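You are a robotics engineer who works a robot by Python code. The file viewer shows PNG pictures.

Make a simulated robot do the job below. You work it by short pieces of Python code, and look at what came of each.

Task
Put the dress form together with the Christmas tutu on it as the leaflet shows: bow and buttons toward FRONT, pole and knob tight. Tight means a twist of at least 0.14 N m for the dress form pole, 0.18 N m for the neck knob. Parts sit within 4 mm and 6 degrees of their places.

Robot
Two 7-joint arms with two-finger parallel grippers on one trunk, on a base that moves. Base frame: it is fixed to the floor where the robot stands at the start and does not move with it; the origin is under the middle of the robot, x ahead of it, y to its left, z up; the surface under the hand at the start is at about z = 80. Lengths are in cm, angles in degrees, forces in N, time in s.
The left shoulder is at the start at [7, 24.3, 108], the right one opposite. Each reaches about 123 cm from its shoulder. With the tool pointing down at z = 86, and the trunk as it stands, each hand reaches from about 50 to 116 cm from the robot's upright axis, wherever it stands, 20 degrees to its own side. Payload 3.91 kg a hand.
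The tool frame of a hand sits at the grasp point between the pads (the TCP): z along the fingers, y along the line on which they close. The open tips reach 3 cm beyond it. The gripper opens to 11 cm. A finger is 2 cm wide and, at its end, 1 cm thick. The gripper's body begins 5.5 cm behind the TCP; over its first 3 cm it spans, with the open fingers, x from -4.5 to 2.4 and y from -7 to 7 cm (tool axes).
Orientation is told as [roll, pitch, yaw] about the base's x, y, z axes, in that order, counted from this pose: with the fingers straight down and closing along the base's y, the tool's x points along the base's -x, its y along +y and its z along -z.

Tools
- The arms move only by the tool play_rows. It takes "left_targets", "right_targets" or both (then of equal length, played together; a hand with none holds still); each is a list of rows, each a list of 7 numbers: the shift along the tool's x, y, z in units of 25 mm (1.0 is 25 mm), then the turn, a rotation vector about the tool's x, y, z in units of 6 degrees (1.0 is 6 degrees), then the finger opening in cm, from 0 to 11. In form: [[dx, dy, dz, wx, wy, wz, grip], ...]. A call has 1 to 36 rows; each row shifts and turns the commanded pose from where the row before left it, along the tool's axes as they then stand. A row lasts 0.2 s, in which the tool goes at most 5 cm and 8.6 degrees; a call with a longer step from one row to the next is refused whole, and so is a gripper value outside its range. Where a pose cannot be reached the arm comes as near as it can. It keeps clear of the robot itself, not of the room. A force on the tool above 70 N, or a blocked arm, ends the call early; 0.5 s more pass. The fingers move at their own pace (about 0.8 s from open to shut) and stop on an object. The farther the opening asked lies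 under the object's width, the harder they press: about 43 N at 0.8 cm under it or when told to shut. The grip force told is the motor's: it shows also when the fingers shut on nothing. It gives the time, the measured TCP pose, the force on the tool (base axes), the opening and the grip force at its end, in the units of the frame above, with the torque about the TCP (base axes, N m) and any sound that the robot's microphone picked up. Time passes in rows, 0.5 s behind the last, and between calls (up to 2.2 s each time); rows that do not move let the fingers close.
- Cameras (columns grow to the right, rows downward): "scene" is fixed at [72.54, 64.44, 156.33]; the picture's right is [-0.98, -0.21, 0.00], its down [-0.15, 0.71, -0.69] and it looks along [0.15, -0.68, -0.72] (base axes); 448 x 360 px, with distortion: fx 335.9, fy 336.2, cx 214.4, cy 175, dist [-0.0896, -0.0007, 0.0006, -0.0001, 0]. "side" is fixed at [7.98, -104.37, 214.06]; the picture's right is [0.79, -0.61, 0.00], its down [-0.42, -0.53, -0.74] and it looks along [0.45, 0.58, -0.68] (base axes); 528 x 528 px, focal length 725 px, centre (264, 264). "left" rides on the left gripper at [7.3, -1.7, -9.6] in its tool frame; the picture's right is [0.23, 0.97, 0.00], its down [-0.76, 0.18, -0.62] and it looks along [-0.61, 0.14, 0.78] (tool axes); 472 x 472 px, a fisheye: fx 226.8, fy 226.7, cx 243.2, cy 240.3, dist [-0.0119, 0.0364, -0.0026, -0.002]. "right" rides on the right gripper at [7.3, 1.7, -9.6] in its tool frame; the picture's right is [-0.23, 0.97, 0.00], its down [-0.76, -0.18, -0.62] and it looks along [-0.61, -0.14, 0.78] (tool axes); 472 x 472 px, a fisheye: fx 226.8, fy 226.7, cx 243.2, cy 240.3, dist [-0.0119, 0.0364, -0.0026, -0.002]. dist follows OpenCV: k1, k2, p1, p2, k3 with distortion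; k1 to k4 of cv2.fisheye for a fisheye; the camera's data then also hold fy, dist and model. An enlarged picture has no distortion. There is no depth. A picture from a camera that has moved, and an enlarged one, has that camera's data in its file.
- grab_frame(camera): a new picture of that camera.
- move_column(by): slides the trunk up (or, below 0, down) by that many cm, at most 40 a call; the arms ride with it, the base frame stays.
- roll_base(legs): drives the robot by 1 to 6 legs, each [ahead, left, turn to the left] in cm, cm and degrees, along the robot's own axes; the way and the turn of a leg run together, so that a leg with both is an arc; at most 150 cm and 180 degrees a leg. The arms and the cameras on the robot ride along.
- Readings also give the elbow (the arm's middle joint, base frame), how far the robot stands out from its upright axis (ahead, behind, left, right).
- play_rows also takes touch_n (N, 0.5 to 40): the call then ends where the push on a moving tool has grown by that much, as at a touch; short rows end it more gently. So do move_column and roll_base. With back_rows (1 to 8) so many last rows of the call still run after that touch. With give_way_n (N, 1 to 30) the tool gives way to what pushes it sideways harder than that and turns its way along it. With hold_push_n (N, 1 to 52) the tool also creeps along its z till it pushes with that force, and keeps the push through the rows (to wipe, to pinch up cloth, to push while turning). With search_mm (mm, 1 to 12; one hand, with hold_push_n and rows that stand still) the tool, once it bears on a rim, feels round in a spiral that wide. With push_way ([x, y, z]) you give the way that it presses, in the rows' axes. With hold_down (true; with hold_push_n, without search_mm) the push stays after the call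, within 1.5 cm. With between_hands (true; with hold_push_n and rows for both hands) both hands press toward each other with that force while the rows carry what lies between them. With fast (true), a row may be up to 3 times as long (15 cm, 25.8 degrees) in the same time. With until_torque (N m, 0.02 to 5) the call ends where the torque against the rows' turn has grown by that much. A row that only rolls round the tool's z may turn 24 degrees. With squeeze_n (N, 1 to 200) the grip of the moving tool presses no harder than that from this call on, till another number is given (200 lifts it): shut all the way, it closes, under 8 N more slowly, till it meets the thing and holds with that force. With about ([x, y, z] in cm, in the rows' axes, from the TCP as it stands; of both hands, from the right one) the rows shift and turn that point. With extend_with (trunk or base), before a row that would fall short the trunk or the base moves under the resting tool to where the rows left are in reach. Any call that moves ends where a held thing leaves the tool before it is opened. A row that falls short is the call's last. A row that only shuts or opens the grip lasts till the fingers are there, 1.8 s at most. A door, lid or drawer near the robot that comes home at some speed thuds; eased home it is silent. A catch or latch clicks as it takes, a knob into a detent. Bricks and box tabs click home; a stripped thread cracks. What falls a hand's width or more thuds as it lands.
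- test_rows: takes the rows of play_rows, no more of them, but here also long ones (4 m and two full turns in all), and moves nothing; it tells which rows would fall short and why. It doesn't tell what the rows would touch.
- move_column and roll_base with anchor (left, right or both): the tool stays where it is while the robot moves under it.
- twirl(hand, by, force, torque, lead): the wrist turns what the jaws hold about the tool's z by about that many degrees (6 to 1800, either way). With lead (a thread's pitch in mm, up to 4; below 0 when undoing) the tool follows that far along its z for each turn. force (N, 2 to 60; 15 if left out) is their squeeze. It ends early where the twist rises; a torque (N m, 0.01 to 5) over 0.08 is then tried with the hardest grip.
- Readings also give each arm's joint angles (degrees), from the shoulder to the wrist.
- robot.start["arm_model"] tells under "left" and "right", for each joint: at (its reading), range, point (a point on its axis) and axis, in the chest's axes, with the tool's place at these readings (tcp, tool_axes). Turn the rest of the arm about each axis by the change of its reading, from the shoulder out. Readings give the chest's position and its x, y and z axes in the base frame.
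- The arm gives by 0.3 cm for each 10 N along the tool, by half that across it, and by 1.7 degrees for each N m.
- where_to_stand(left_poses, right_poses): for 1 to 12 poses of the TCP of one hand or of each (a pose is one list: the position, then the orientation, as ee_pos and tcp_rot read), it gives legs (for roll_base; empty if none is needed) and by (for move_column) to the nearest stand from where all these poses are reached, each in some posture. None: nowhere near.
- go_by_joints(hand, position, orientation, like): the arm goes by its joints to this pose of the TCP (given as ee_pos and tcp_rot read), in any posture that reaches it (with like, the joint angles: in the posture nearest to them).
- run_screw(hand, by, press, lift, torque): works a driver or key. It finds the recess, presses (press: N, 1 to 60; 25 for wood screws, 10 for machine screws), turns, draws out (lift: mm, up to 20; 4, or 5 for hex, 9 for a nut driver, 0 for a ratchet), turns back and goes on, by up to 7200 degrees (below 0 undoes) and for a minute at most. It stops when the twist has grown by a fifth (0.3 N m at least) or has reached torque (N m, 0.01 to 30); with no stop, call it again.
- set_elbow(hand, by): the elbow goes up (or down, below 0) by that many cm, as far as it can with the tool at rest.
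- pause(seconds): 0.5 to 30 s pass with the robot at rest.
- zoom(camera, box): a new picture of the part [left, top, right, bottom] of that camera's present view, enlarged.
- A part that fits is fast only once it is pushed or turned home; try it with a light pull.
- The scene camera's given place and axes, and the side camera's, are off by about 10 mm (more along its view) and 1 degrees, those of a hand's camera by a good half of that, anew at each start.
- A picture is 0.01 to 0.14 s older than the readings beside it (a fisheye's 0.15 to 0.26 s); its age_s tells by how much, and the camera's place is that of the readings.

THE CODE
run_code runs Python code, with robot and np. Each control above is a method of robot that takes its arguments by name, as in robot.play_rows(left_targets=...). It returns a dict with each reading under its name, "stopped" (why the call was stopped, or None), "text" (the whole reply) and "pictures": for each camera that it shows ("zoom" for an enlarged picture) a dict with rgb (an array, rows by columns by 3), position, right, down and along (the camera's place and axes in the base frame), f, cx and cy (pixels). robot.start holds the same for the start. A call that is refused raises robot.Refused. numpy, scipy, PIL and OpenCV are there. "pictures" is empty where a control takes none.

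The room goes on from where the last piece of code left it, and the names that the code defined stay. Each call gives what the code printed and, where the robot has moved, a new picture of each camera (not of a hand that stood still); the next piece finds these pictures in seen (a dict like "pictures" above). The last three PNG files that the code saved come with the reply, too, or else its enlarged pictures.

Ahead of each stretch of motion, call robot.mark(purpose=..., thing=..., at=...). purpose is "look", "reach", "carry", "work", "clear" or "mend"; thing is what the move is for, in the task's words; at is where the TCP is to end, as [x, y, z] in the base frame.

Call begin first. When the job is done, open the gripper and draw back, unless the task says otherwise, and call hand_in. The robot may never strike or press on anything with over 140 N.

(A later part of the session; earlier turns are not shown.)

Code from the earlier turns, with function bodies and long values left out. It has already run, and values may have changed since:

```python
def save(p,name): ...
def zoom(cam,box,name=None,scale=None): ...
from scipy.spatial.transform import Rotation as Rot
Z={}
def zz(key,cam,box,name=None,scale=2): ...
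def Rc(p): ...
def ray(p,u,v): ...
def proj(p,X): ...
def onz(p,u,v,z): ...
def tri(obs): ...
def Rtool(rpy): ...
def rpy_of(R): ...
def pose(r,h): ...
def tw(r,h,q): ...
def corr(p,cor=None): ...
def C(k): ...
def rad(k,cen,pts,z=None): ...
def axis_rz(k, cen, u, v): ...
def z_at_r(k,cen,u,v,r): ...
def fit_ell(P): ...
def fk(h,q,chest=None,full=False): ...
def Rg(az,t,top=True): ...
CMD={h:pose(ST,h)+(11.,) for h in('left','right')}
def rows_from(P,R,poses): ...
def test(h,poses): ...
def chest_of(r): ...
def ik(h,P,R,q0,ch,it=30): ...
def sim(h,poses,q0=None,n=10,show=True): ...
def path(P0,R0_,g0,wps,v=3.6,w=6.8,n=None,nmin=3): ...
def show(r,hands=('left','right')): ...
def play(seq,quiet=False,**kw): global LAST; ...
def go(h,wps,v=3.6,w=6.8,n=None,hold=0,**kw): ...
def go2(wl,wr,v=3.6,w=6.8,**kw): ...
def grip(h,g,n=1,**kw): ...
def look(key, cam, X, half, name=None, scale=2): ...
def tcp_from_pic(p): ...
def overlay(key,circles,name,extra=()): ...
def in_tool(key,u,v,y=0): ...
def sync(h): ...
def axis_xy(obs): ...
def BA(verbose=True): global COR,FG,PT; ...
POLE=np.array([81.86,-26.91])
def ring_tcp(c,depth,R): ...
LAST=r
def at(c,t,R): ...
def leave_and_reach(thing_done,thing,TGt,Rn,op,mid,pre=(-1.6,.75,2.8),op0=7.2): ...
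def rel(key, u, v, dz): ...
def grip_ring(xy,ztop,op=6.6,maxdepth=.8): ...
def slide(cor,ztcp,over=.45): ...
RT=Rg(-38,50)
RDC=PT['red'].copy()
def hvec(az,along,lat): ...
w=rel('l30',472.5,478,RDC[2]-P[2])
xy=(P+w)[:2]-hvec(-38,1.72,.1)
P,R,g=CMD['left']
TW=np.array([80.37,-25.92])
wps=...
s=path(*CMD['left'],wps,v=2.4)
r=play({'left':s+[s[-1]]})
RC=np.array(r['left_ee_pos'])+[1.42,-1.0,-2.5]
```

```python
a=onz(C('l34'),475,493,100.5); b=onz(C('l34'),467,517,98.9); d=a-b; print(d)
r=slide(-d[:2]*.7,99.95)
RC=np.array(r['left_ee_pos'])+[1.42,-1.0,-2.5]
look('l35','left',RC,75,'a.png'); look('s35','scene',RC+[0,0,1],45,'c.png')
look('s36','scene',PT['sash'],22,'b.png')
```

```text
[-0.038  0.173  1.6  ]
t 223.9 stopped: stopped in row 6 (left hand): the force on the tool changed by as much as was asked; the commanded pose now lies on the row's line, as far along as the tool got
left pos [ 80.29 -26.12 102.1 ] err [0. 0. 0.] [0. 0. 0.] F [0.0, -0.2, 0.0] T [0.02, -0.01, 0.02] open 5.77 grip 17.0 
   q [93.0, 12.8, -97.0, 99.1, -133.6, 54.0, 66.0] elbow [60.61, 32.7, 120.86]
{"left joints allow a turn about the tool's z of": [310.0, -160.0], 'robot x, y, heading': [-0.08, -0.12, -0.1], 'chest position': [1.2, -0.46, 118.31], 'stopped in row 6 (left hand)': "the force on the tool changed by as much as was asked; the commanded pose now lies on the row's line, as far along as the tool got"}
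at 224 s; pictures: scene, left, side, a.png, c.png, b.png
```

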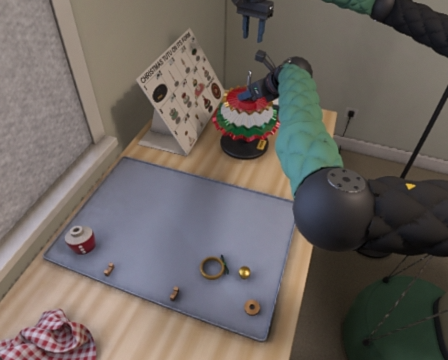

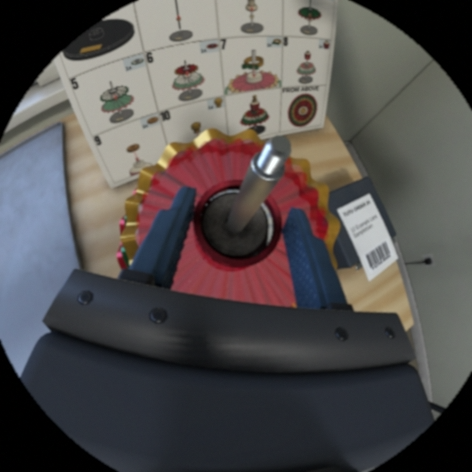

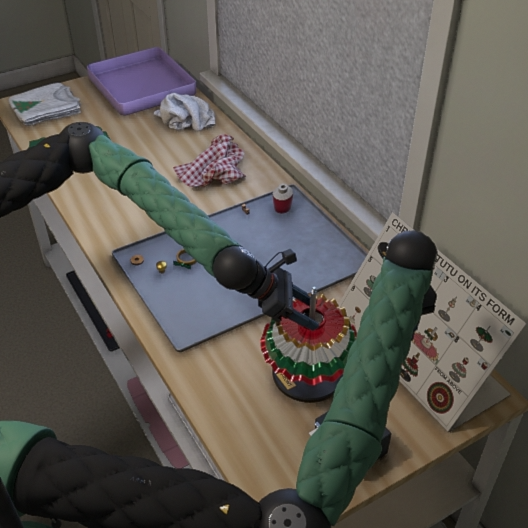

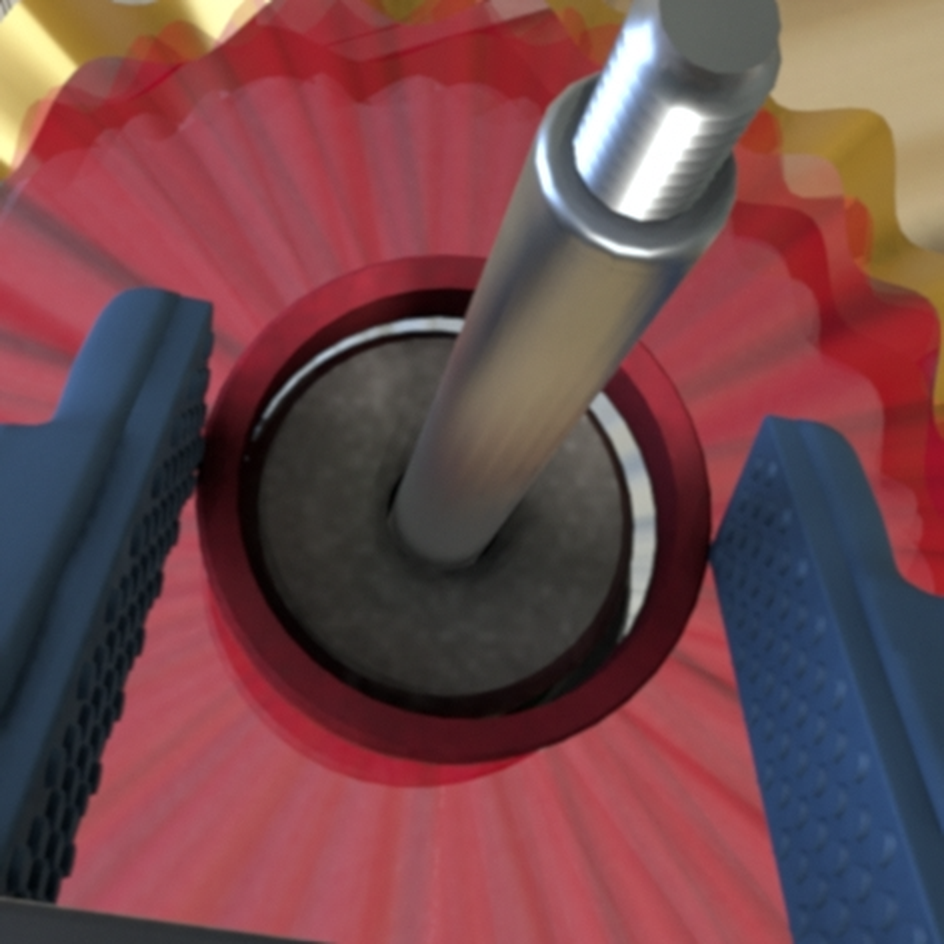

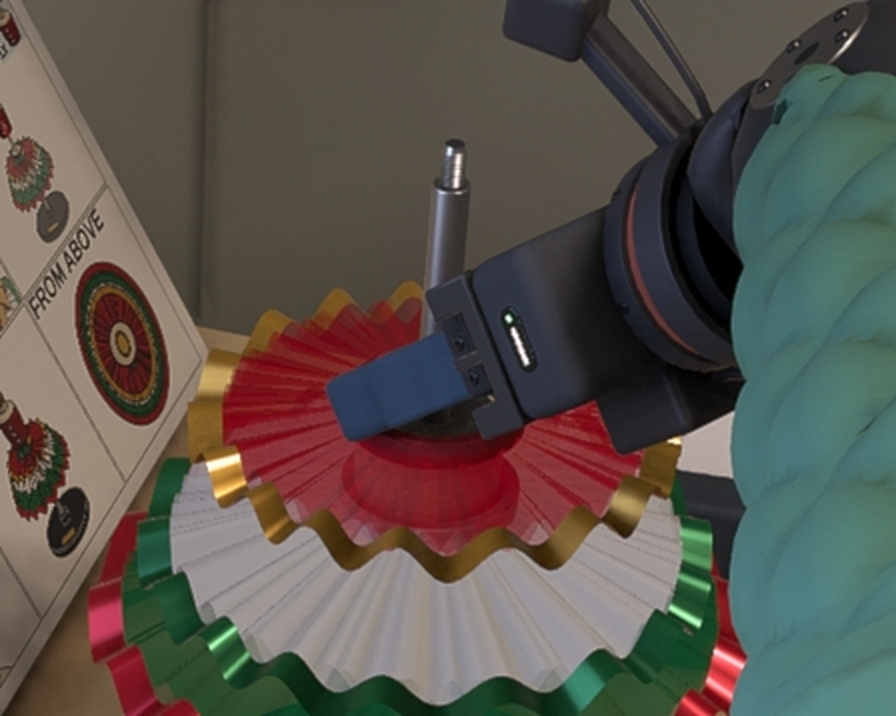

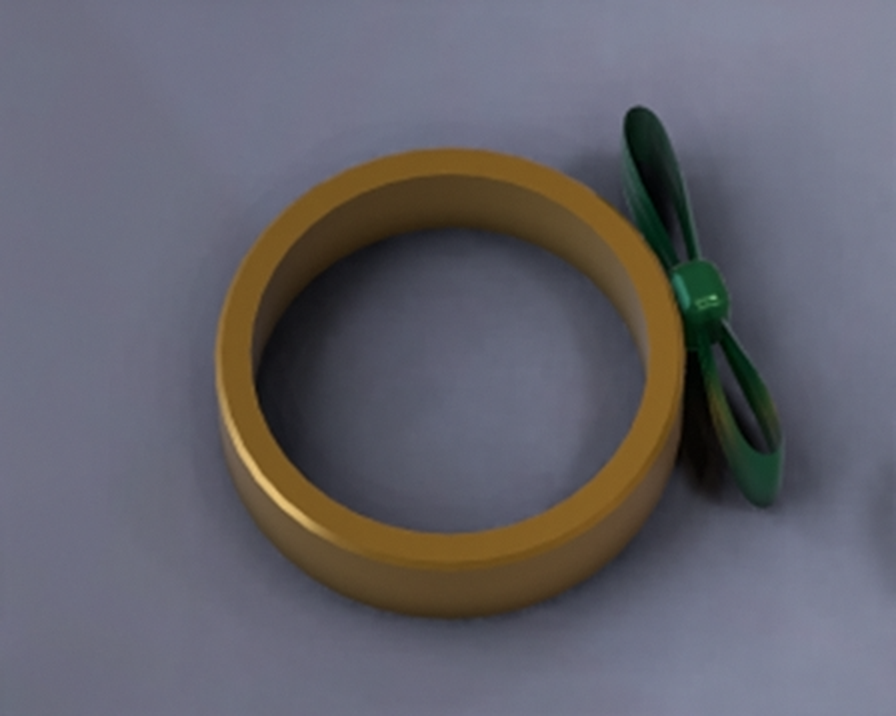

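```python
a=onz(C('l35'),454,507,99.5); b=onz(C('l35'),441,516,98.9); d=a-b; print(d, rel('l35',441,516,-3.15)[:2]+np.array(LAST['left_ee_pos'][:2]))
sync('left'); P,R,g=CMD['left']
cor=np.array([0.07,0.09])
s=[(P+[cor[0],cor[1],-x],R,0) for x in np.cumsum([0,.15,.2,.3,.4,.4,.3,.2,.12,.12,.12,.12,.12])]
r=play({'left':s},touch_n=3)
RC=np.array(r['left_ee_pos'])+[1.42,-1.0,-2.5]
look('l35','left',RC,75,'a.png'); look('s35','scene',RC+[0,0,1],45,'c.png')
```

```text
[-0.073 -0.037  0.6  ] [ 81.736 -27.035]
t 226.9 stopped: stopped in row 12 (left hand): the force on the tool changed by as much as was asked; the commanded pose now lies on the row's line, as far along as the tool got
left pos [ 80.49 -26.02 100.06] err [0. 0. 0.] [0. 0. 0.] F [0.0, 0.4, -0.1] T [0.03, 0.01, 0.01] open 5.77 grip 16.8 
   q [91.2, 12.8, -97.4, 98.8, -135.6, 53.7, 66.4] elbow [60.63, 32.44, 119.44]
{"left joints allow a turn about the tool's z of": [310.0, -160.0], 'robot x, y, heading': [-0.08, -0.12, -0.1], 'chest position': [1.21, -0.47, 118.3], 'stopped in row 12 (left hand)': "the force on the tool changed by as much as was asked; the commanded pose now lies on the row's line, as far along as the tool got"}
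at 227 s; pictures: scene, left, side, a.png, c.png
```

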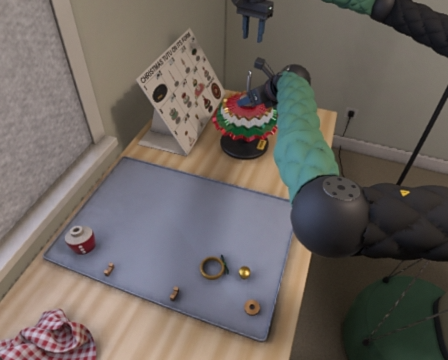

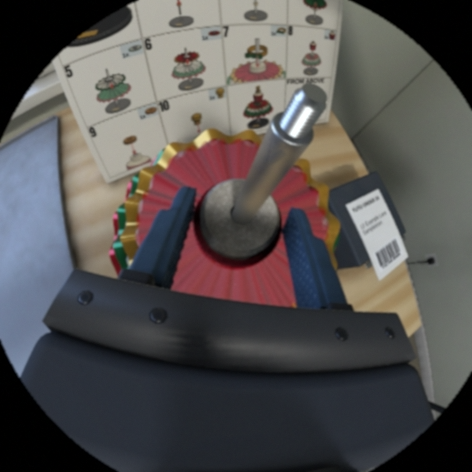

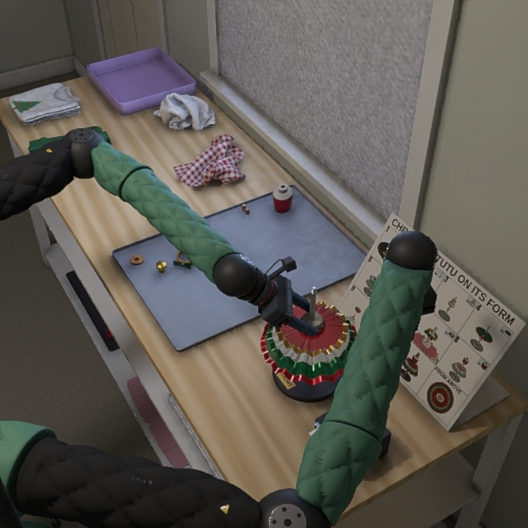

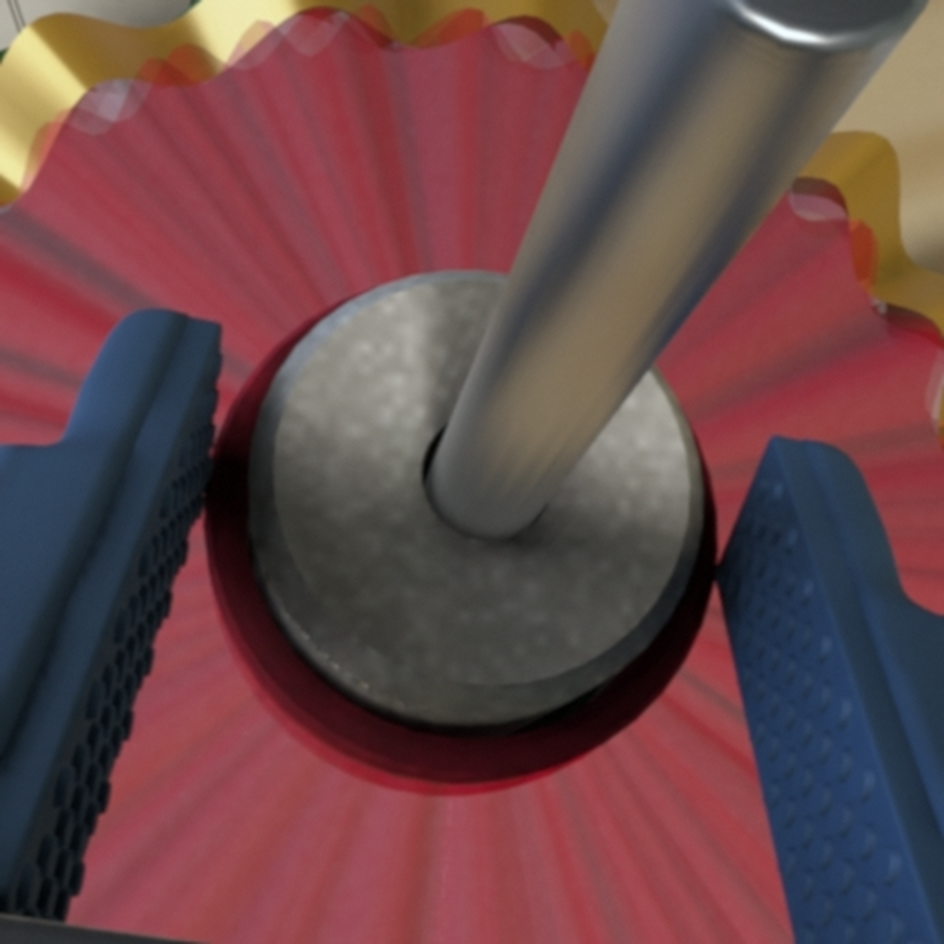

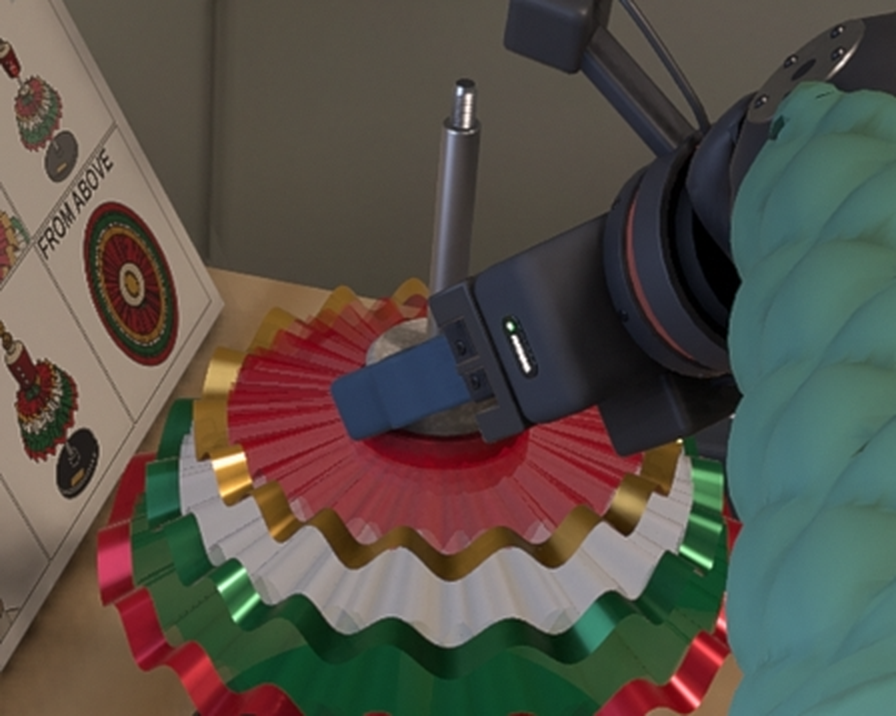

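```python
SC=PT['sash'].copy(); AZS=26; RS=Rg(AZS,40)
q=sim('left',[((76,-23,104),RT),((74,-2,100),Rg(-10,46)),(ring_tcp(SC,.85,RS),RS),((80.4,-26.3,101),Rg(AZS-38,40))])
r=leave_and_reach('red tutu tier','sash with the bow',ring_tcp(SC,.85,RS),RS,7.2,[((75,-8,102),Rg(-20,47),7.2),((77.5,15,94),Rg(15,42),7.2)],pre=(-.8,-.4,3.4))
look('l37','left',SC,75,'a.png'); print(proj(C('l37'),SC))
look('d37','side',SC,35,'b.png'); print(proj(C('d37'),SC))
look('d38','side',np.r_[POLE,96],55,'c.png')
```

```text
[ 76. -23. 104.] [  94.   17.  -96.  107. -134.   58.   69.] min|q6| 54 err 0.0 elbow [ 61.  36. 121.]
[ 74.  -2. 100.] [  93.   33.  -98.  122. -139.   77.   87.] min|q6| 60 err 0.0 elbow [ 56.  50. 120.]
[80.6 22.9 83.7] [  82.   46. -103.  112. -143.   80.  102.] min|q6| 78 err 0.0 elbow [ 48.  60. 112.]
[ 80.4 -26.3 101. ] [  92.    6.  -94.   94. -129.   78.   81.] min|q6| 78 err 0.0 elbow [ 63.  26. 119.]
t 232.0 stopped: None
left pos [80.09 22.58 86.75] err [ 0.29  0.08 -0.32] [-0.   0.  -0.3] F [-0.3, -0.3, -0.6] T [0.02, -0.03, -0.01] open 7.18 grip 0.1 
   q [84.6, 46.6, -101.9, 113.2, -140.6, 82.4, 101.5] elbow [46.6, 61.23, 114.21]
{"left joints allow a turn about the tool's z of": [290.0, -100.0], 'robot x, y, heading': [-0.08, -0.12, -0.1], 'chest position': [1.2, -0.09, 118.21]}
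[479.15 491.57]
[530.596 522.023]
at 232 s; pictures: scene, left, side, a.png, b.png, c.png
```

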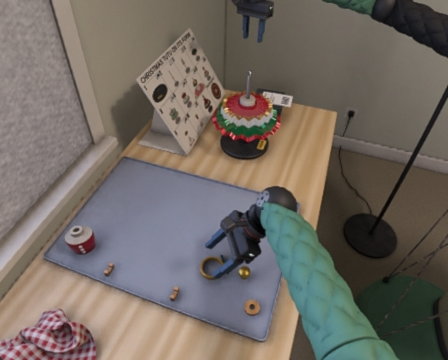

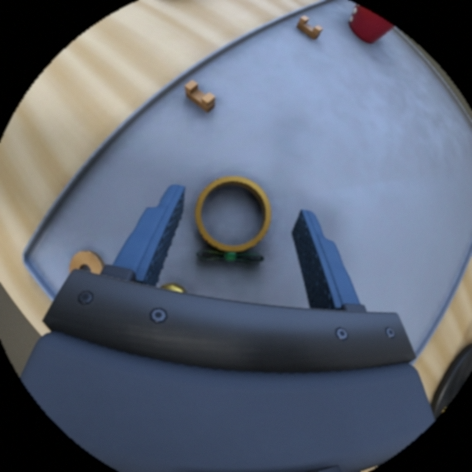

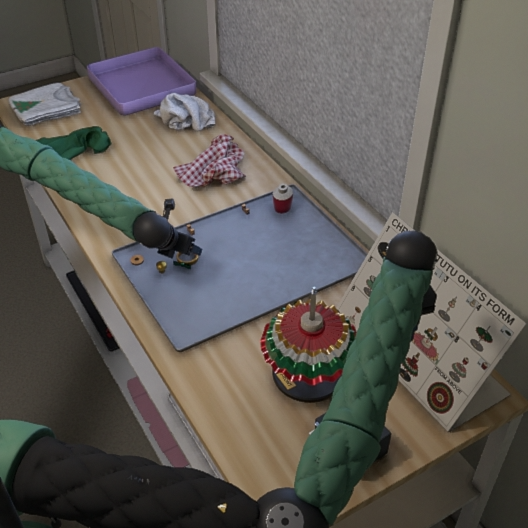

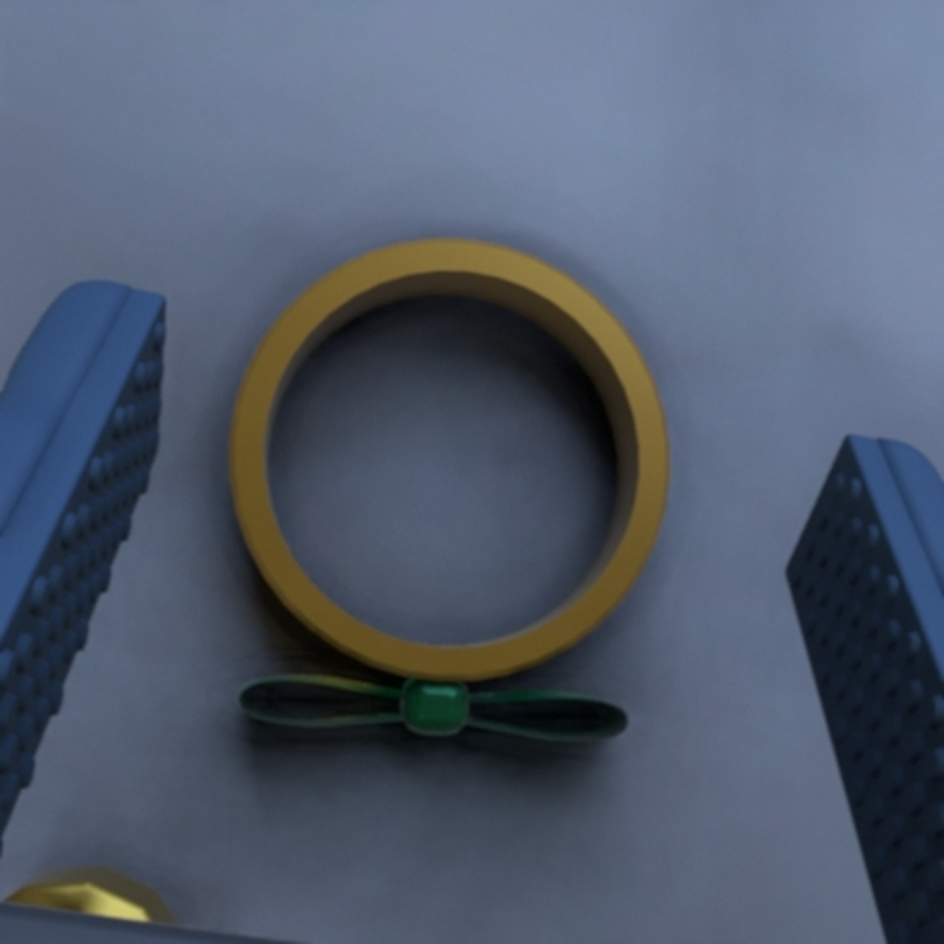

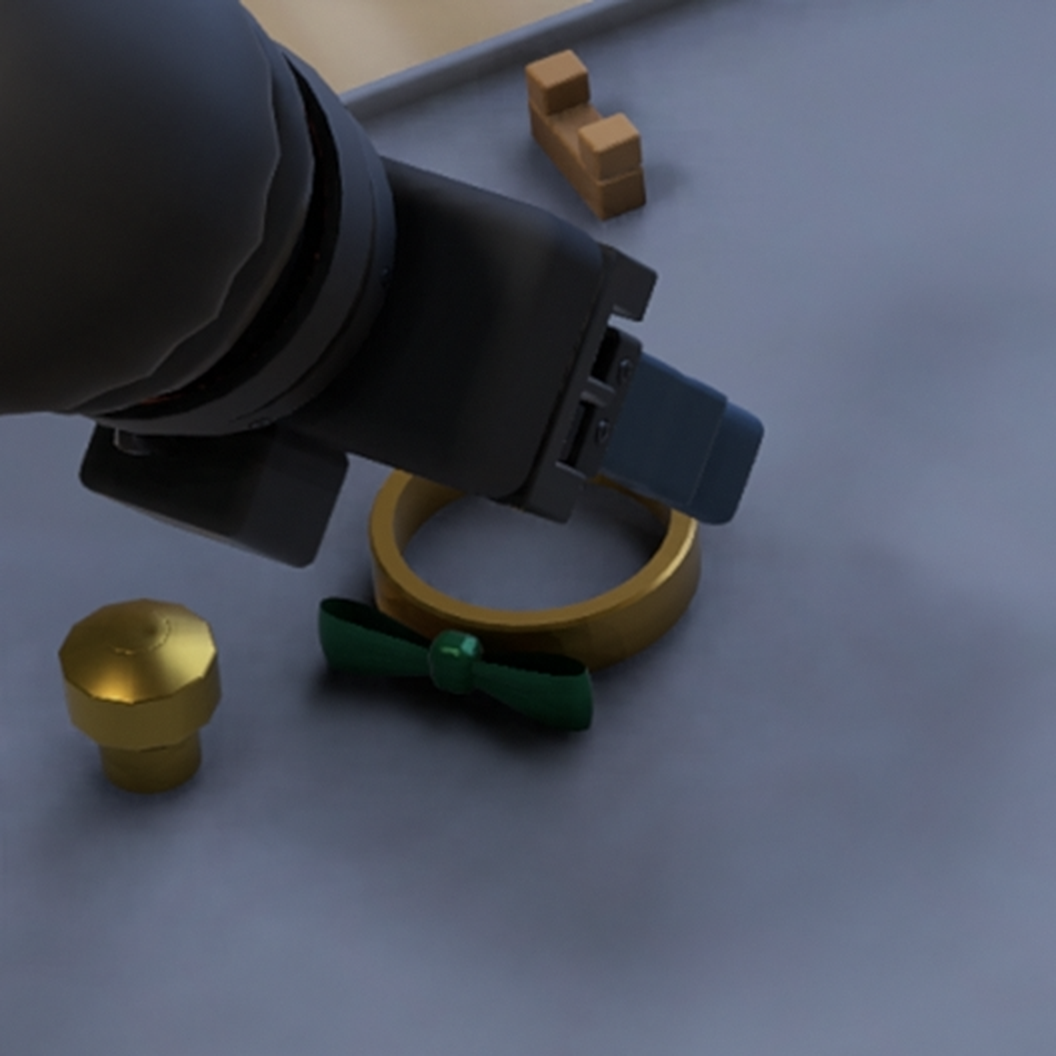

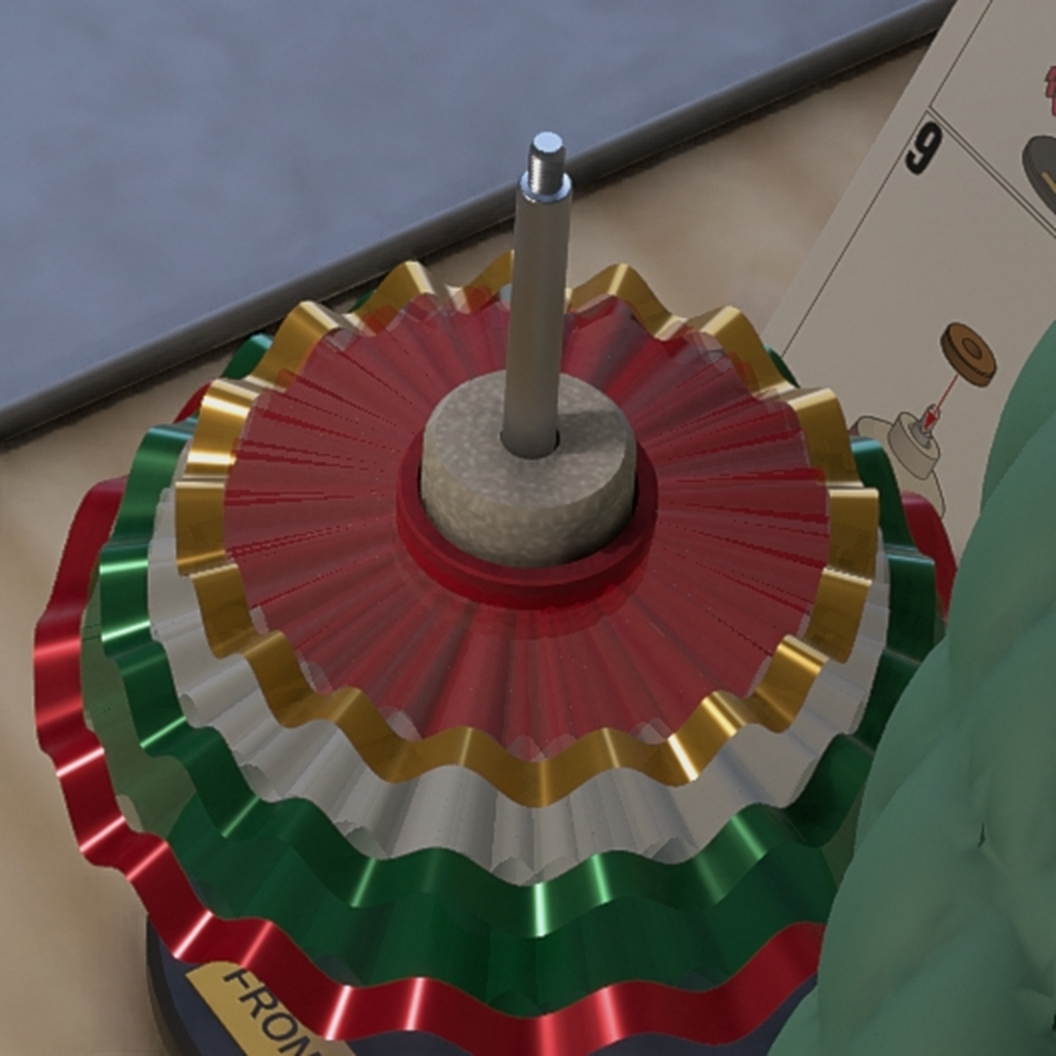

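```python
def azim(v): return float(np.degrees(np.arctan2(v[1],v[0])))%360
P,R=pose(LAST,'left')
print(tri([(C('l37'),451,458),(C('d37'),535,522)]))
w=rel('l37',451,458,81.65-P[2]); print(P+w,SC)
a=onz(C('l37'),238,700,81.7);b=onz(C('l37'),628,720,81.7);k=onz(C('l37'),435,706,81.5);c0=onz(C('l37'),451,458,81.65)
print('bow normal',azim(b-a)-90,'knot',azim(k-c0))
# FRONT now
la,lb=onz(C('d13'),287,930,81.685),onz(C('d13'),215,963,81.685); print('front by side edge',azim(lb-la))
lm=np.mean([PT['lab_'+c] for c in 'abcd'],0); print('front',azim(lm-PT['hole']),azim(PT['lab_a']-PT['lab_d'])+90,azim(PT['lab_b']-PT['lab_c'])+90, onz(C('d38'),187,972,81.685),PT['lab_b'])
cor_off=RS@np.array([-.96,0,3.03]); print(cor_off)
xy=(P+w)[:2]-cor_off[:2]-hvec(AZS,0,.1); TS=np.r_[xy,80.45+.3-cor_off[2]]; print(TS)
sync('left')
r=go('left',[(TS+[0,0,1.2],RS,7.0),(TS,RS,6.9)],v=1.0,touch_n=3)
r=grip('left',0,n=3,squeeze_n=20)
look('l39','left',SC,75,'a.png'); look('d39','side',SC,35,'b.png')
```

```text
(array([81.998, 23.953, 81.017]), [0.08, 0.08])
[81.846 23.78  81.65 ] [81.692 23.427 81.579]
bow normal 212.09736786136523 knot 212.08359030168737
front by side edge 171.40623538363593
front 172.730396286951 172.38156108630804 172.58032469713623 [ 74.968 -23.428  81.685] [ 74.868 -23.493  81.688]
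[ 1.09   0.531 -2.938]
[80.8   23.158 83.688]
t 234.3 stopped: None
left pos [80.72 23.11 83.72] err [-0.08 -0.05  0.03] [-0.2  0.1  0.1] F [0.1, -0.5, -0.1] T [0.03, -0.02, 0.01] open 6.99 grip 0.0 
   q [82.7, 46.1, -102.8, 111.0, -142.4, 80.4, 102.3] elbow [46.98, 60.79, 112.59]
{"left joints allow a turn about the tool's z of": [300.0, -100.0], 'robot x, y, heading': [-0.08, -0.12, -0.1], 'chest position': [1.17, -0.14, 118.46]}
t 235.7 stopped: None
left pos [80.73 23.11 83.74] err [-0.07 -0.05  0.05] [0.1 0.4 0.1] F [0.9, -0.1, -0.3] T [-0.02, 0.01, 0.0] open 5.82 grip 16.5 
   q [82.8, 46.0, -102.8, 110.9, -142.2, 80.6, 102.1] elbow [46.34, 60.68, 112.62]
{"left joints allow a turn about the tool's z of": [300.0, -100.0], 'robot x, y, heading': [-0.08, -0.12, -0.1], 'chest position': [1.17, -0.14, 118.46]}
at 236 s; pictures: scene, left, side, a.png, b.png
```

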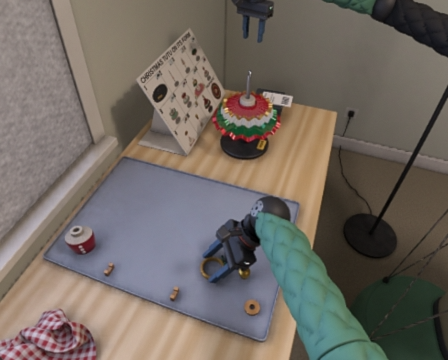

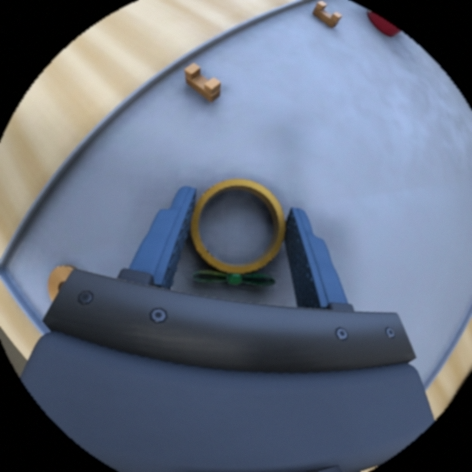

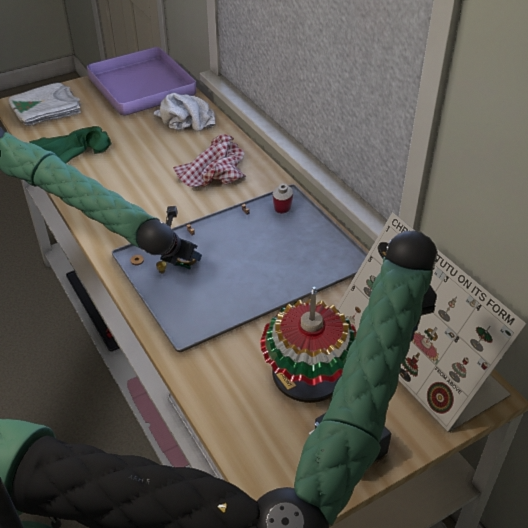

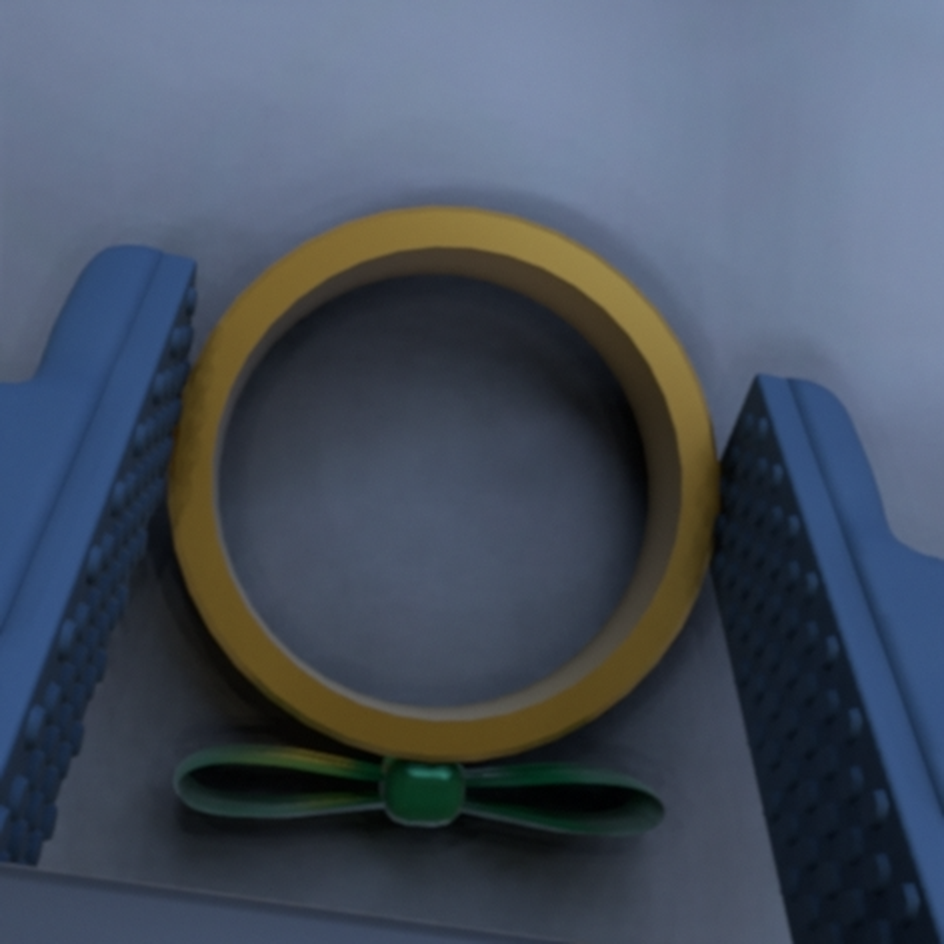

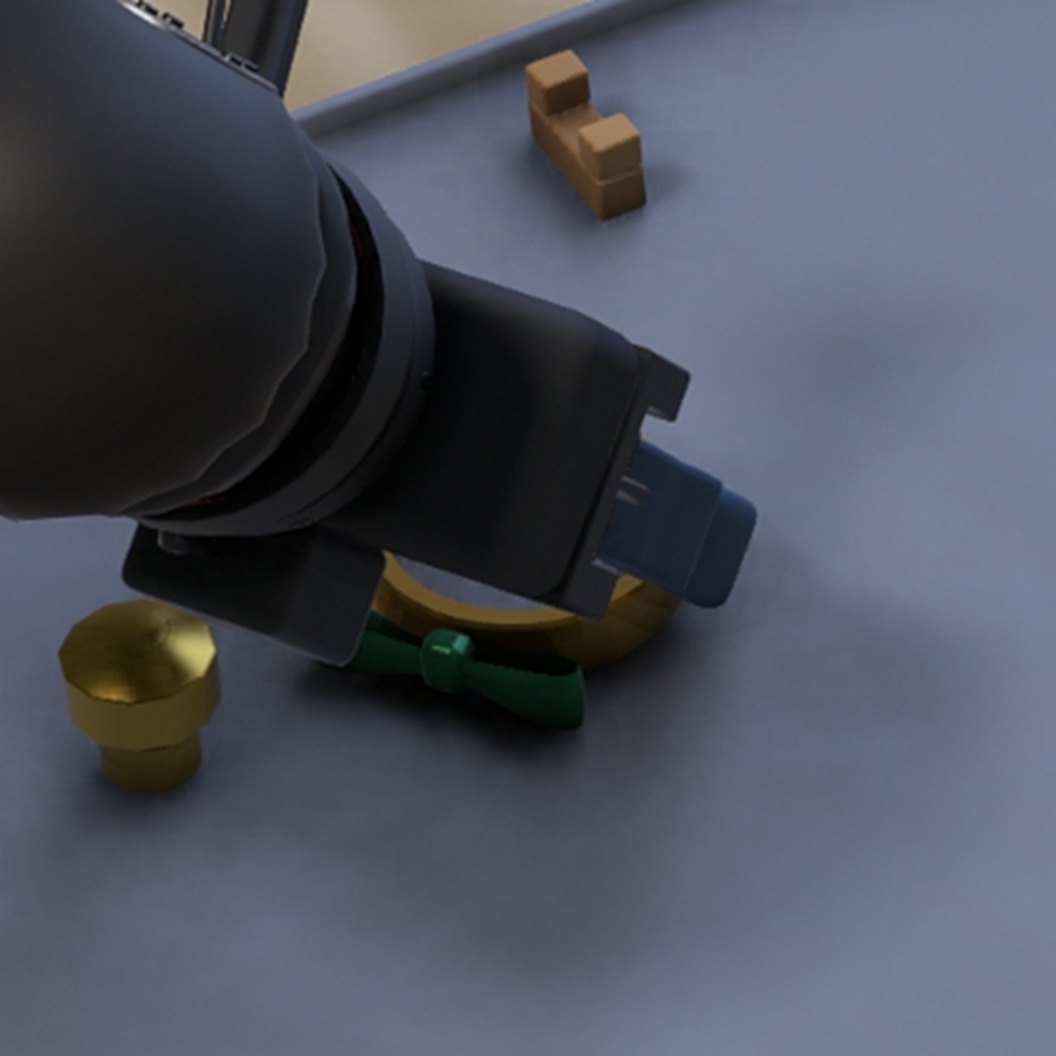

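```python
FRONT=172.5
P,R=pose(LAST,'left'); Pp,Rp=tcp_from_pic(Z['l39'])
a=onz(C('l39'),173,780,81.7);b=onz(C('l39'),665,812,81.7);k=onz(C('l39'),424,790,81.5);c0=onz(C('l39'),447,481,81.65)
bow=(azim(b-a)-90+azim(k-c0))/2; print(azim(b-a)-90,azim(k-c0),'hand az',azim(Rp[:,2]),azim(R[:,2]))
w=rel('l39',447,481,81.65-P[2]); print(w)
dA=FRONT-bow; Rz=lambda d: Rot.from_euler('z',d,degrees=True).as_matrix()
RS2=Rz(dA)@RS; w2=Rz(dA)@w
TW=np.array([81.76,-26.95])-w2[:2]; print(dA,TW)
robot.mark(purpose='carry',thing='sash with the bow',at=[float(TW[0]),float(TW[1]),100.8])
sync('left')
wps=[(P+[0,0,4],RS,0),((80.5,12,103),Rz(dA*.3)@RS,0),((80.3,-10,113),Rz(dA*.8)@RS,0),((TW[0],TW[1]+1.5,114),RS2,0),((*TW,111),RS2,0),((*TW,102.9),RS2,0)]
s=path(*CMD['left'],wps,v=3.0); print(len(s))
r=play({'left':s+[s[-1]]})
RC=np.array(r['left_ee_pos'])+w2
look('l40','left',RC,75,'a.png'); look('d40','side',RC,30,'b.png')
```

```text
211.05293790588183 212.06410090724938 hand az 26.54336949288899 26.369647991564417
[ 0.839  0.499 -2.09 ]
-39.05851940656561 [ 80.794 -26.809]
28
t 241.7 stopped: None
left pos [ 80.66 -26.81 103.15] err [-0.13 -0.    0.25] [-0.3 -0.3 -0.1] F [-0.6, 0.2, -0.7] T [0.02, -0.02, 0.02] open 5.82 grip 16.7 
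   q [93.6, 5.9, -94.4, 93.0, -127.0, 76.1, 80.6] elbow [60.95, 26.22, 121.89]
{"left joints allow a turn about the tool's z of": [270.0, -120.0], 'robot x, y, heading': [-0.08, -0.12, -0.1], 'chest position': [1.27, -0.42, 118.63]}
at 242 s; pictures: scene, left, side, a.png, b.png
```

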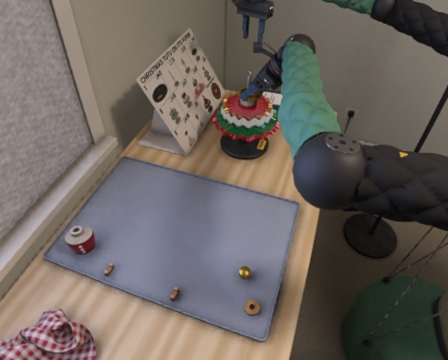

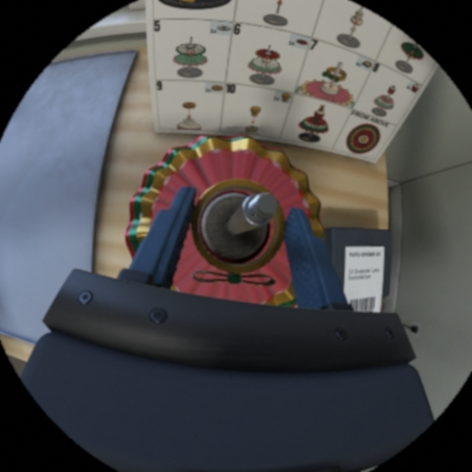

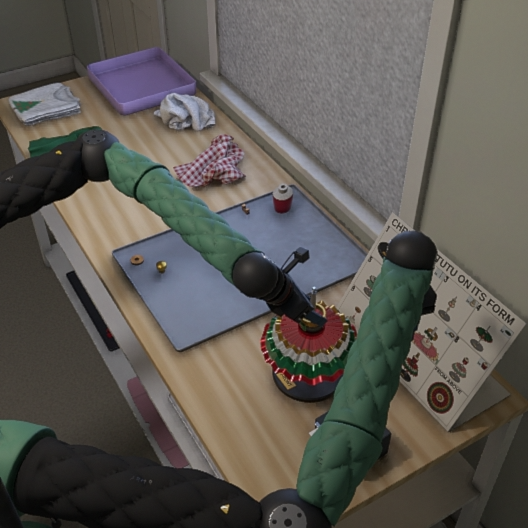

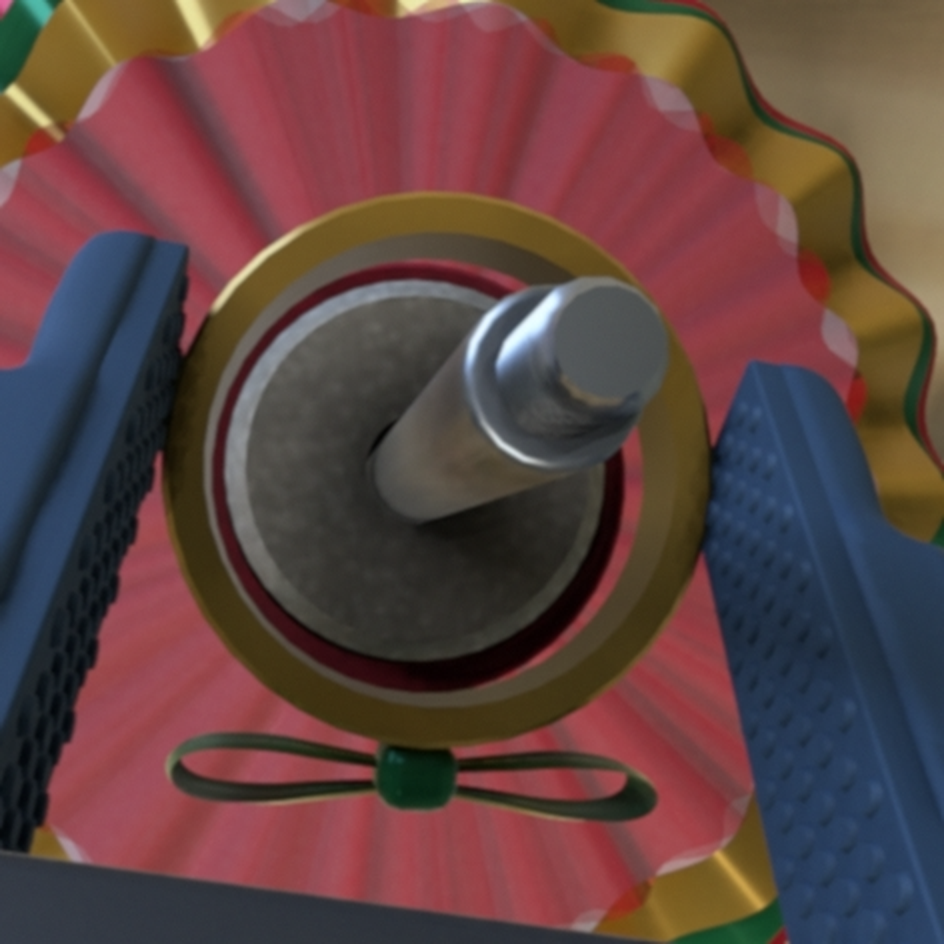

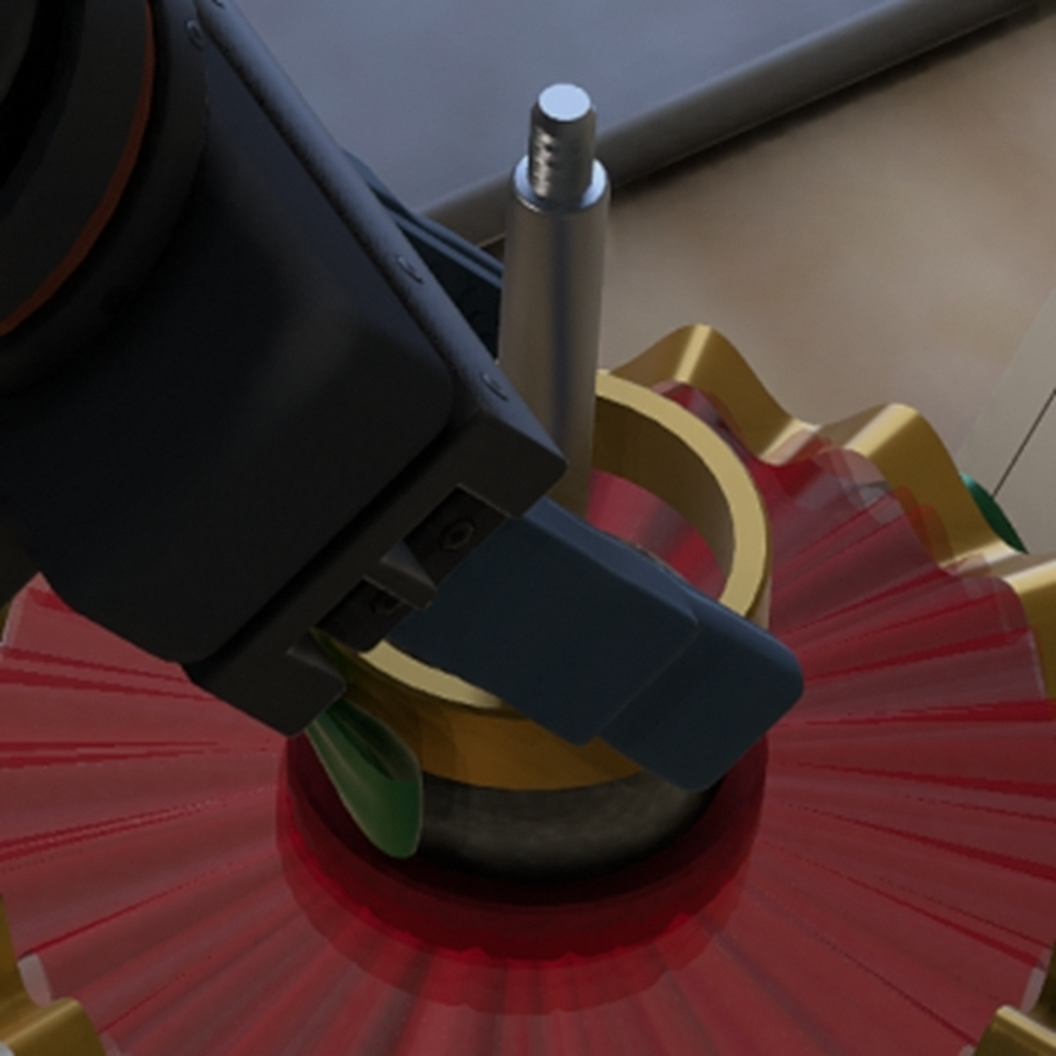

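```python
a=onz(C('l40'),439,468,101.0); b=onz(C('l40'),418,468,98.9); d=a-b; print(d)
a_=onz(C('l40'),166,768,101);b_=onz(C('l40'),658,798,101);k=onz(C('l40'),416,776,100.85); print('bow',azim(b_-a_)-90,azim(k-a))
r=slide(-d[:2]*.7,100.8)
RC=np.array(r['left_ee_pos'])+w2
look('l41','left',RC,75,'a.png'); look('s41','scene',RC,35,'c.png')
```

```text
[-0.164  0.     2.1  ]
bow 172.02034872398588 172.7949199688238
t 243.5 stopped: stopped in row 7 (left hand): the force on the tool changed by as much as was asked; the commanded pose now lies on the row's line, as far along as the tool got
left pos [ 80.9  -26.66 101.86] err [0. 0. 0.] [0. 0. 0.] F [0.2, -1.1, -0.1] T [-0.03, 0.02, 0.01] open 5.82 grip 16.6 
   q [92.9, 5.9, -94.8, 92.9, -127.8, 75.7, 80.8] elbow [61.18, 26.22, 121.27]
{"left joints allow a turn about the tool's z of": [270.0, -120.0], 'robot x, y, heading': [-0.08, -0.12, -0.1], 'chest position': [1.25, -0.43, 118.64], 'stopped in row 7 (left hand)': "the force on the tool changed by as much as was asked; the commanded pose now lies on the row's line, as far along as the tool got"}
at 243 s; pictures: scene, left, side, a.png, c.png
```

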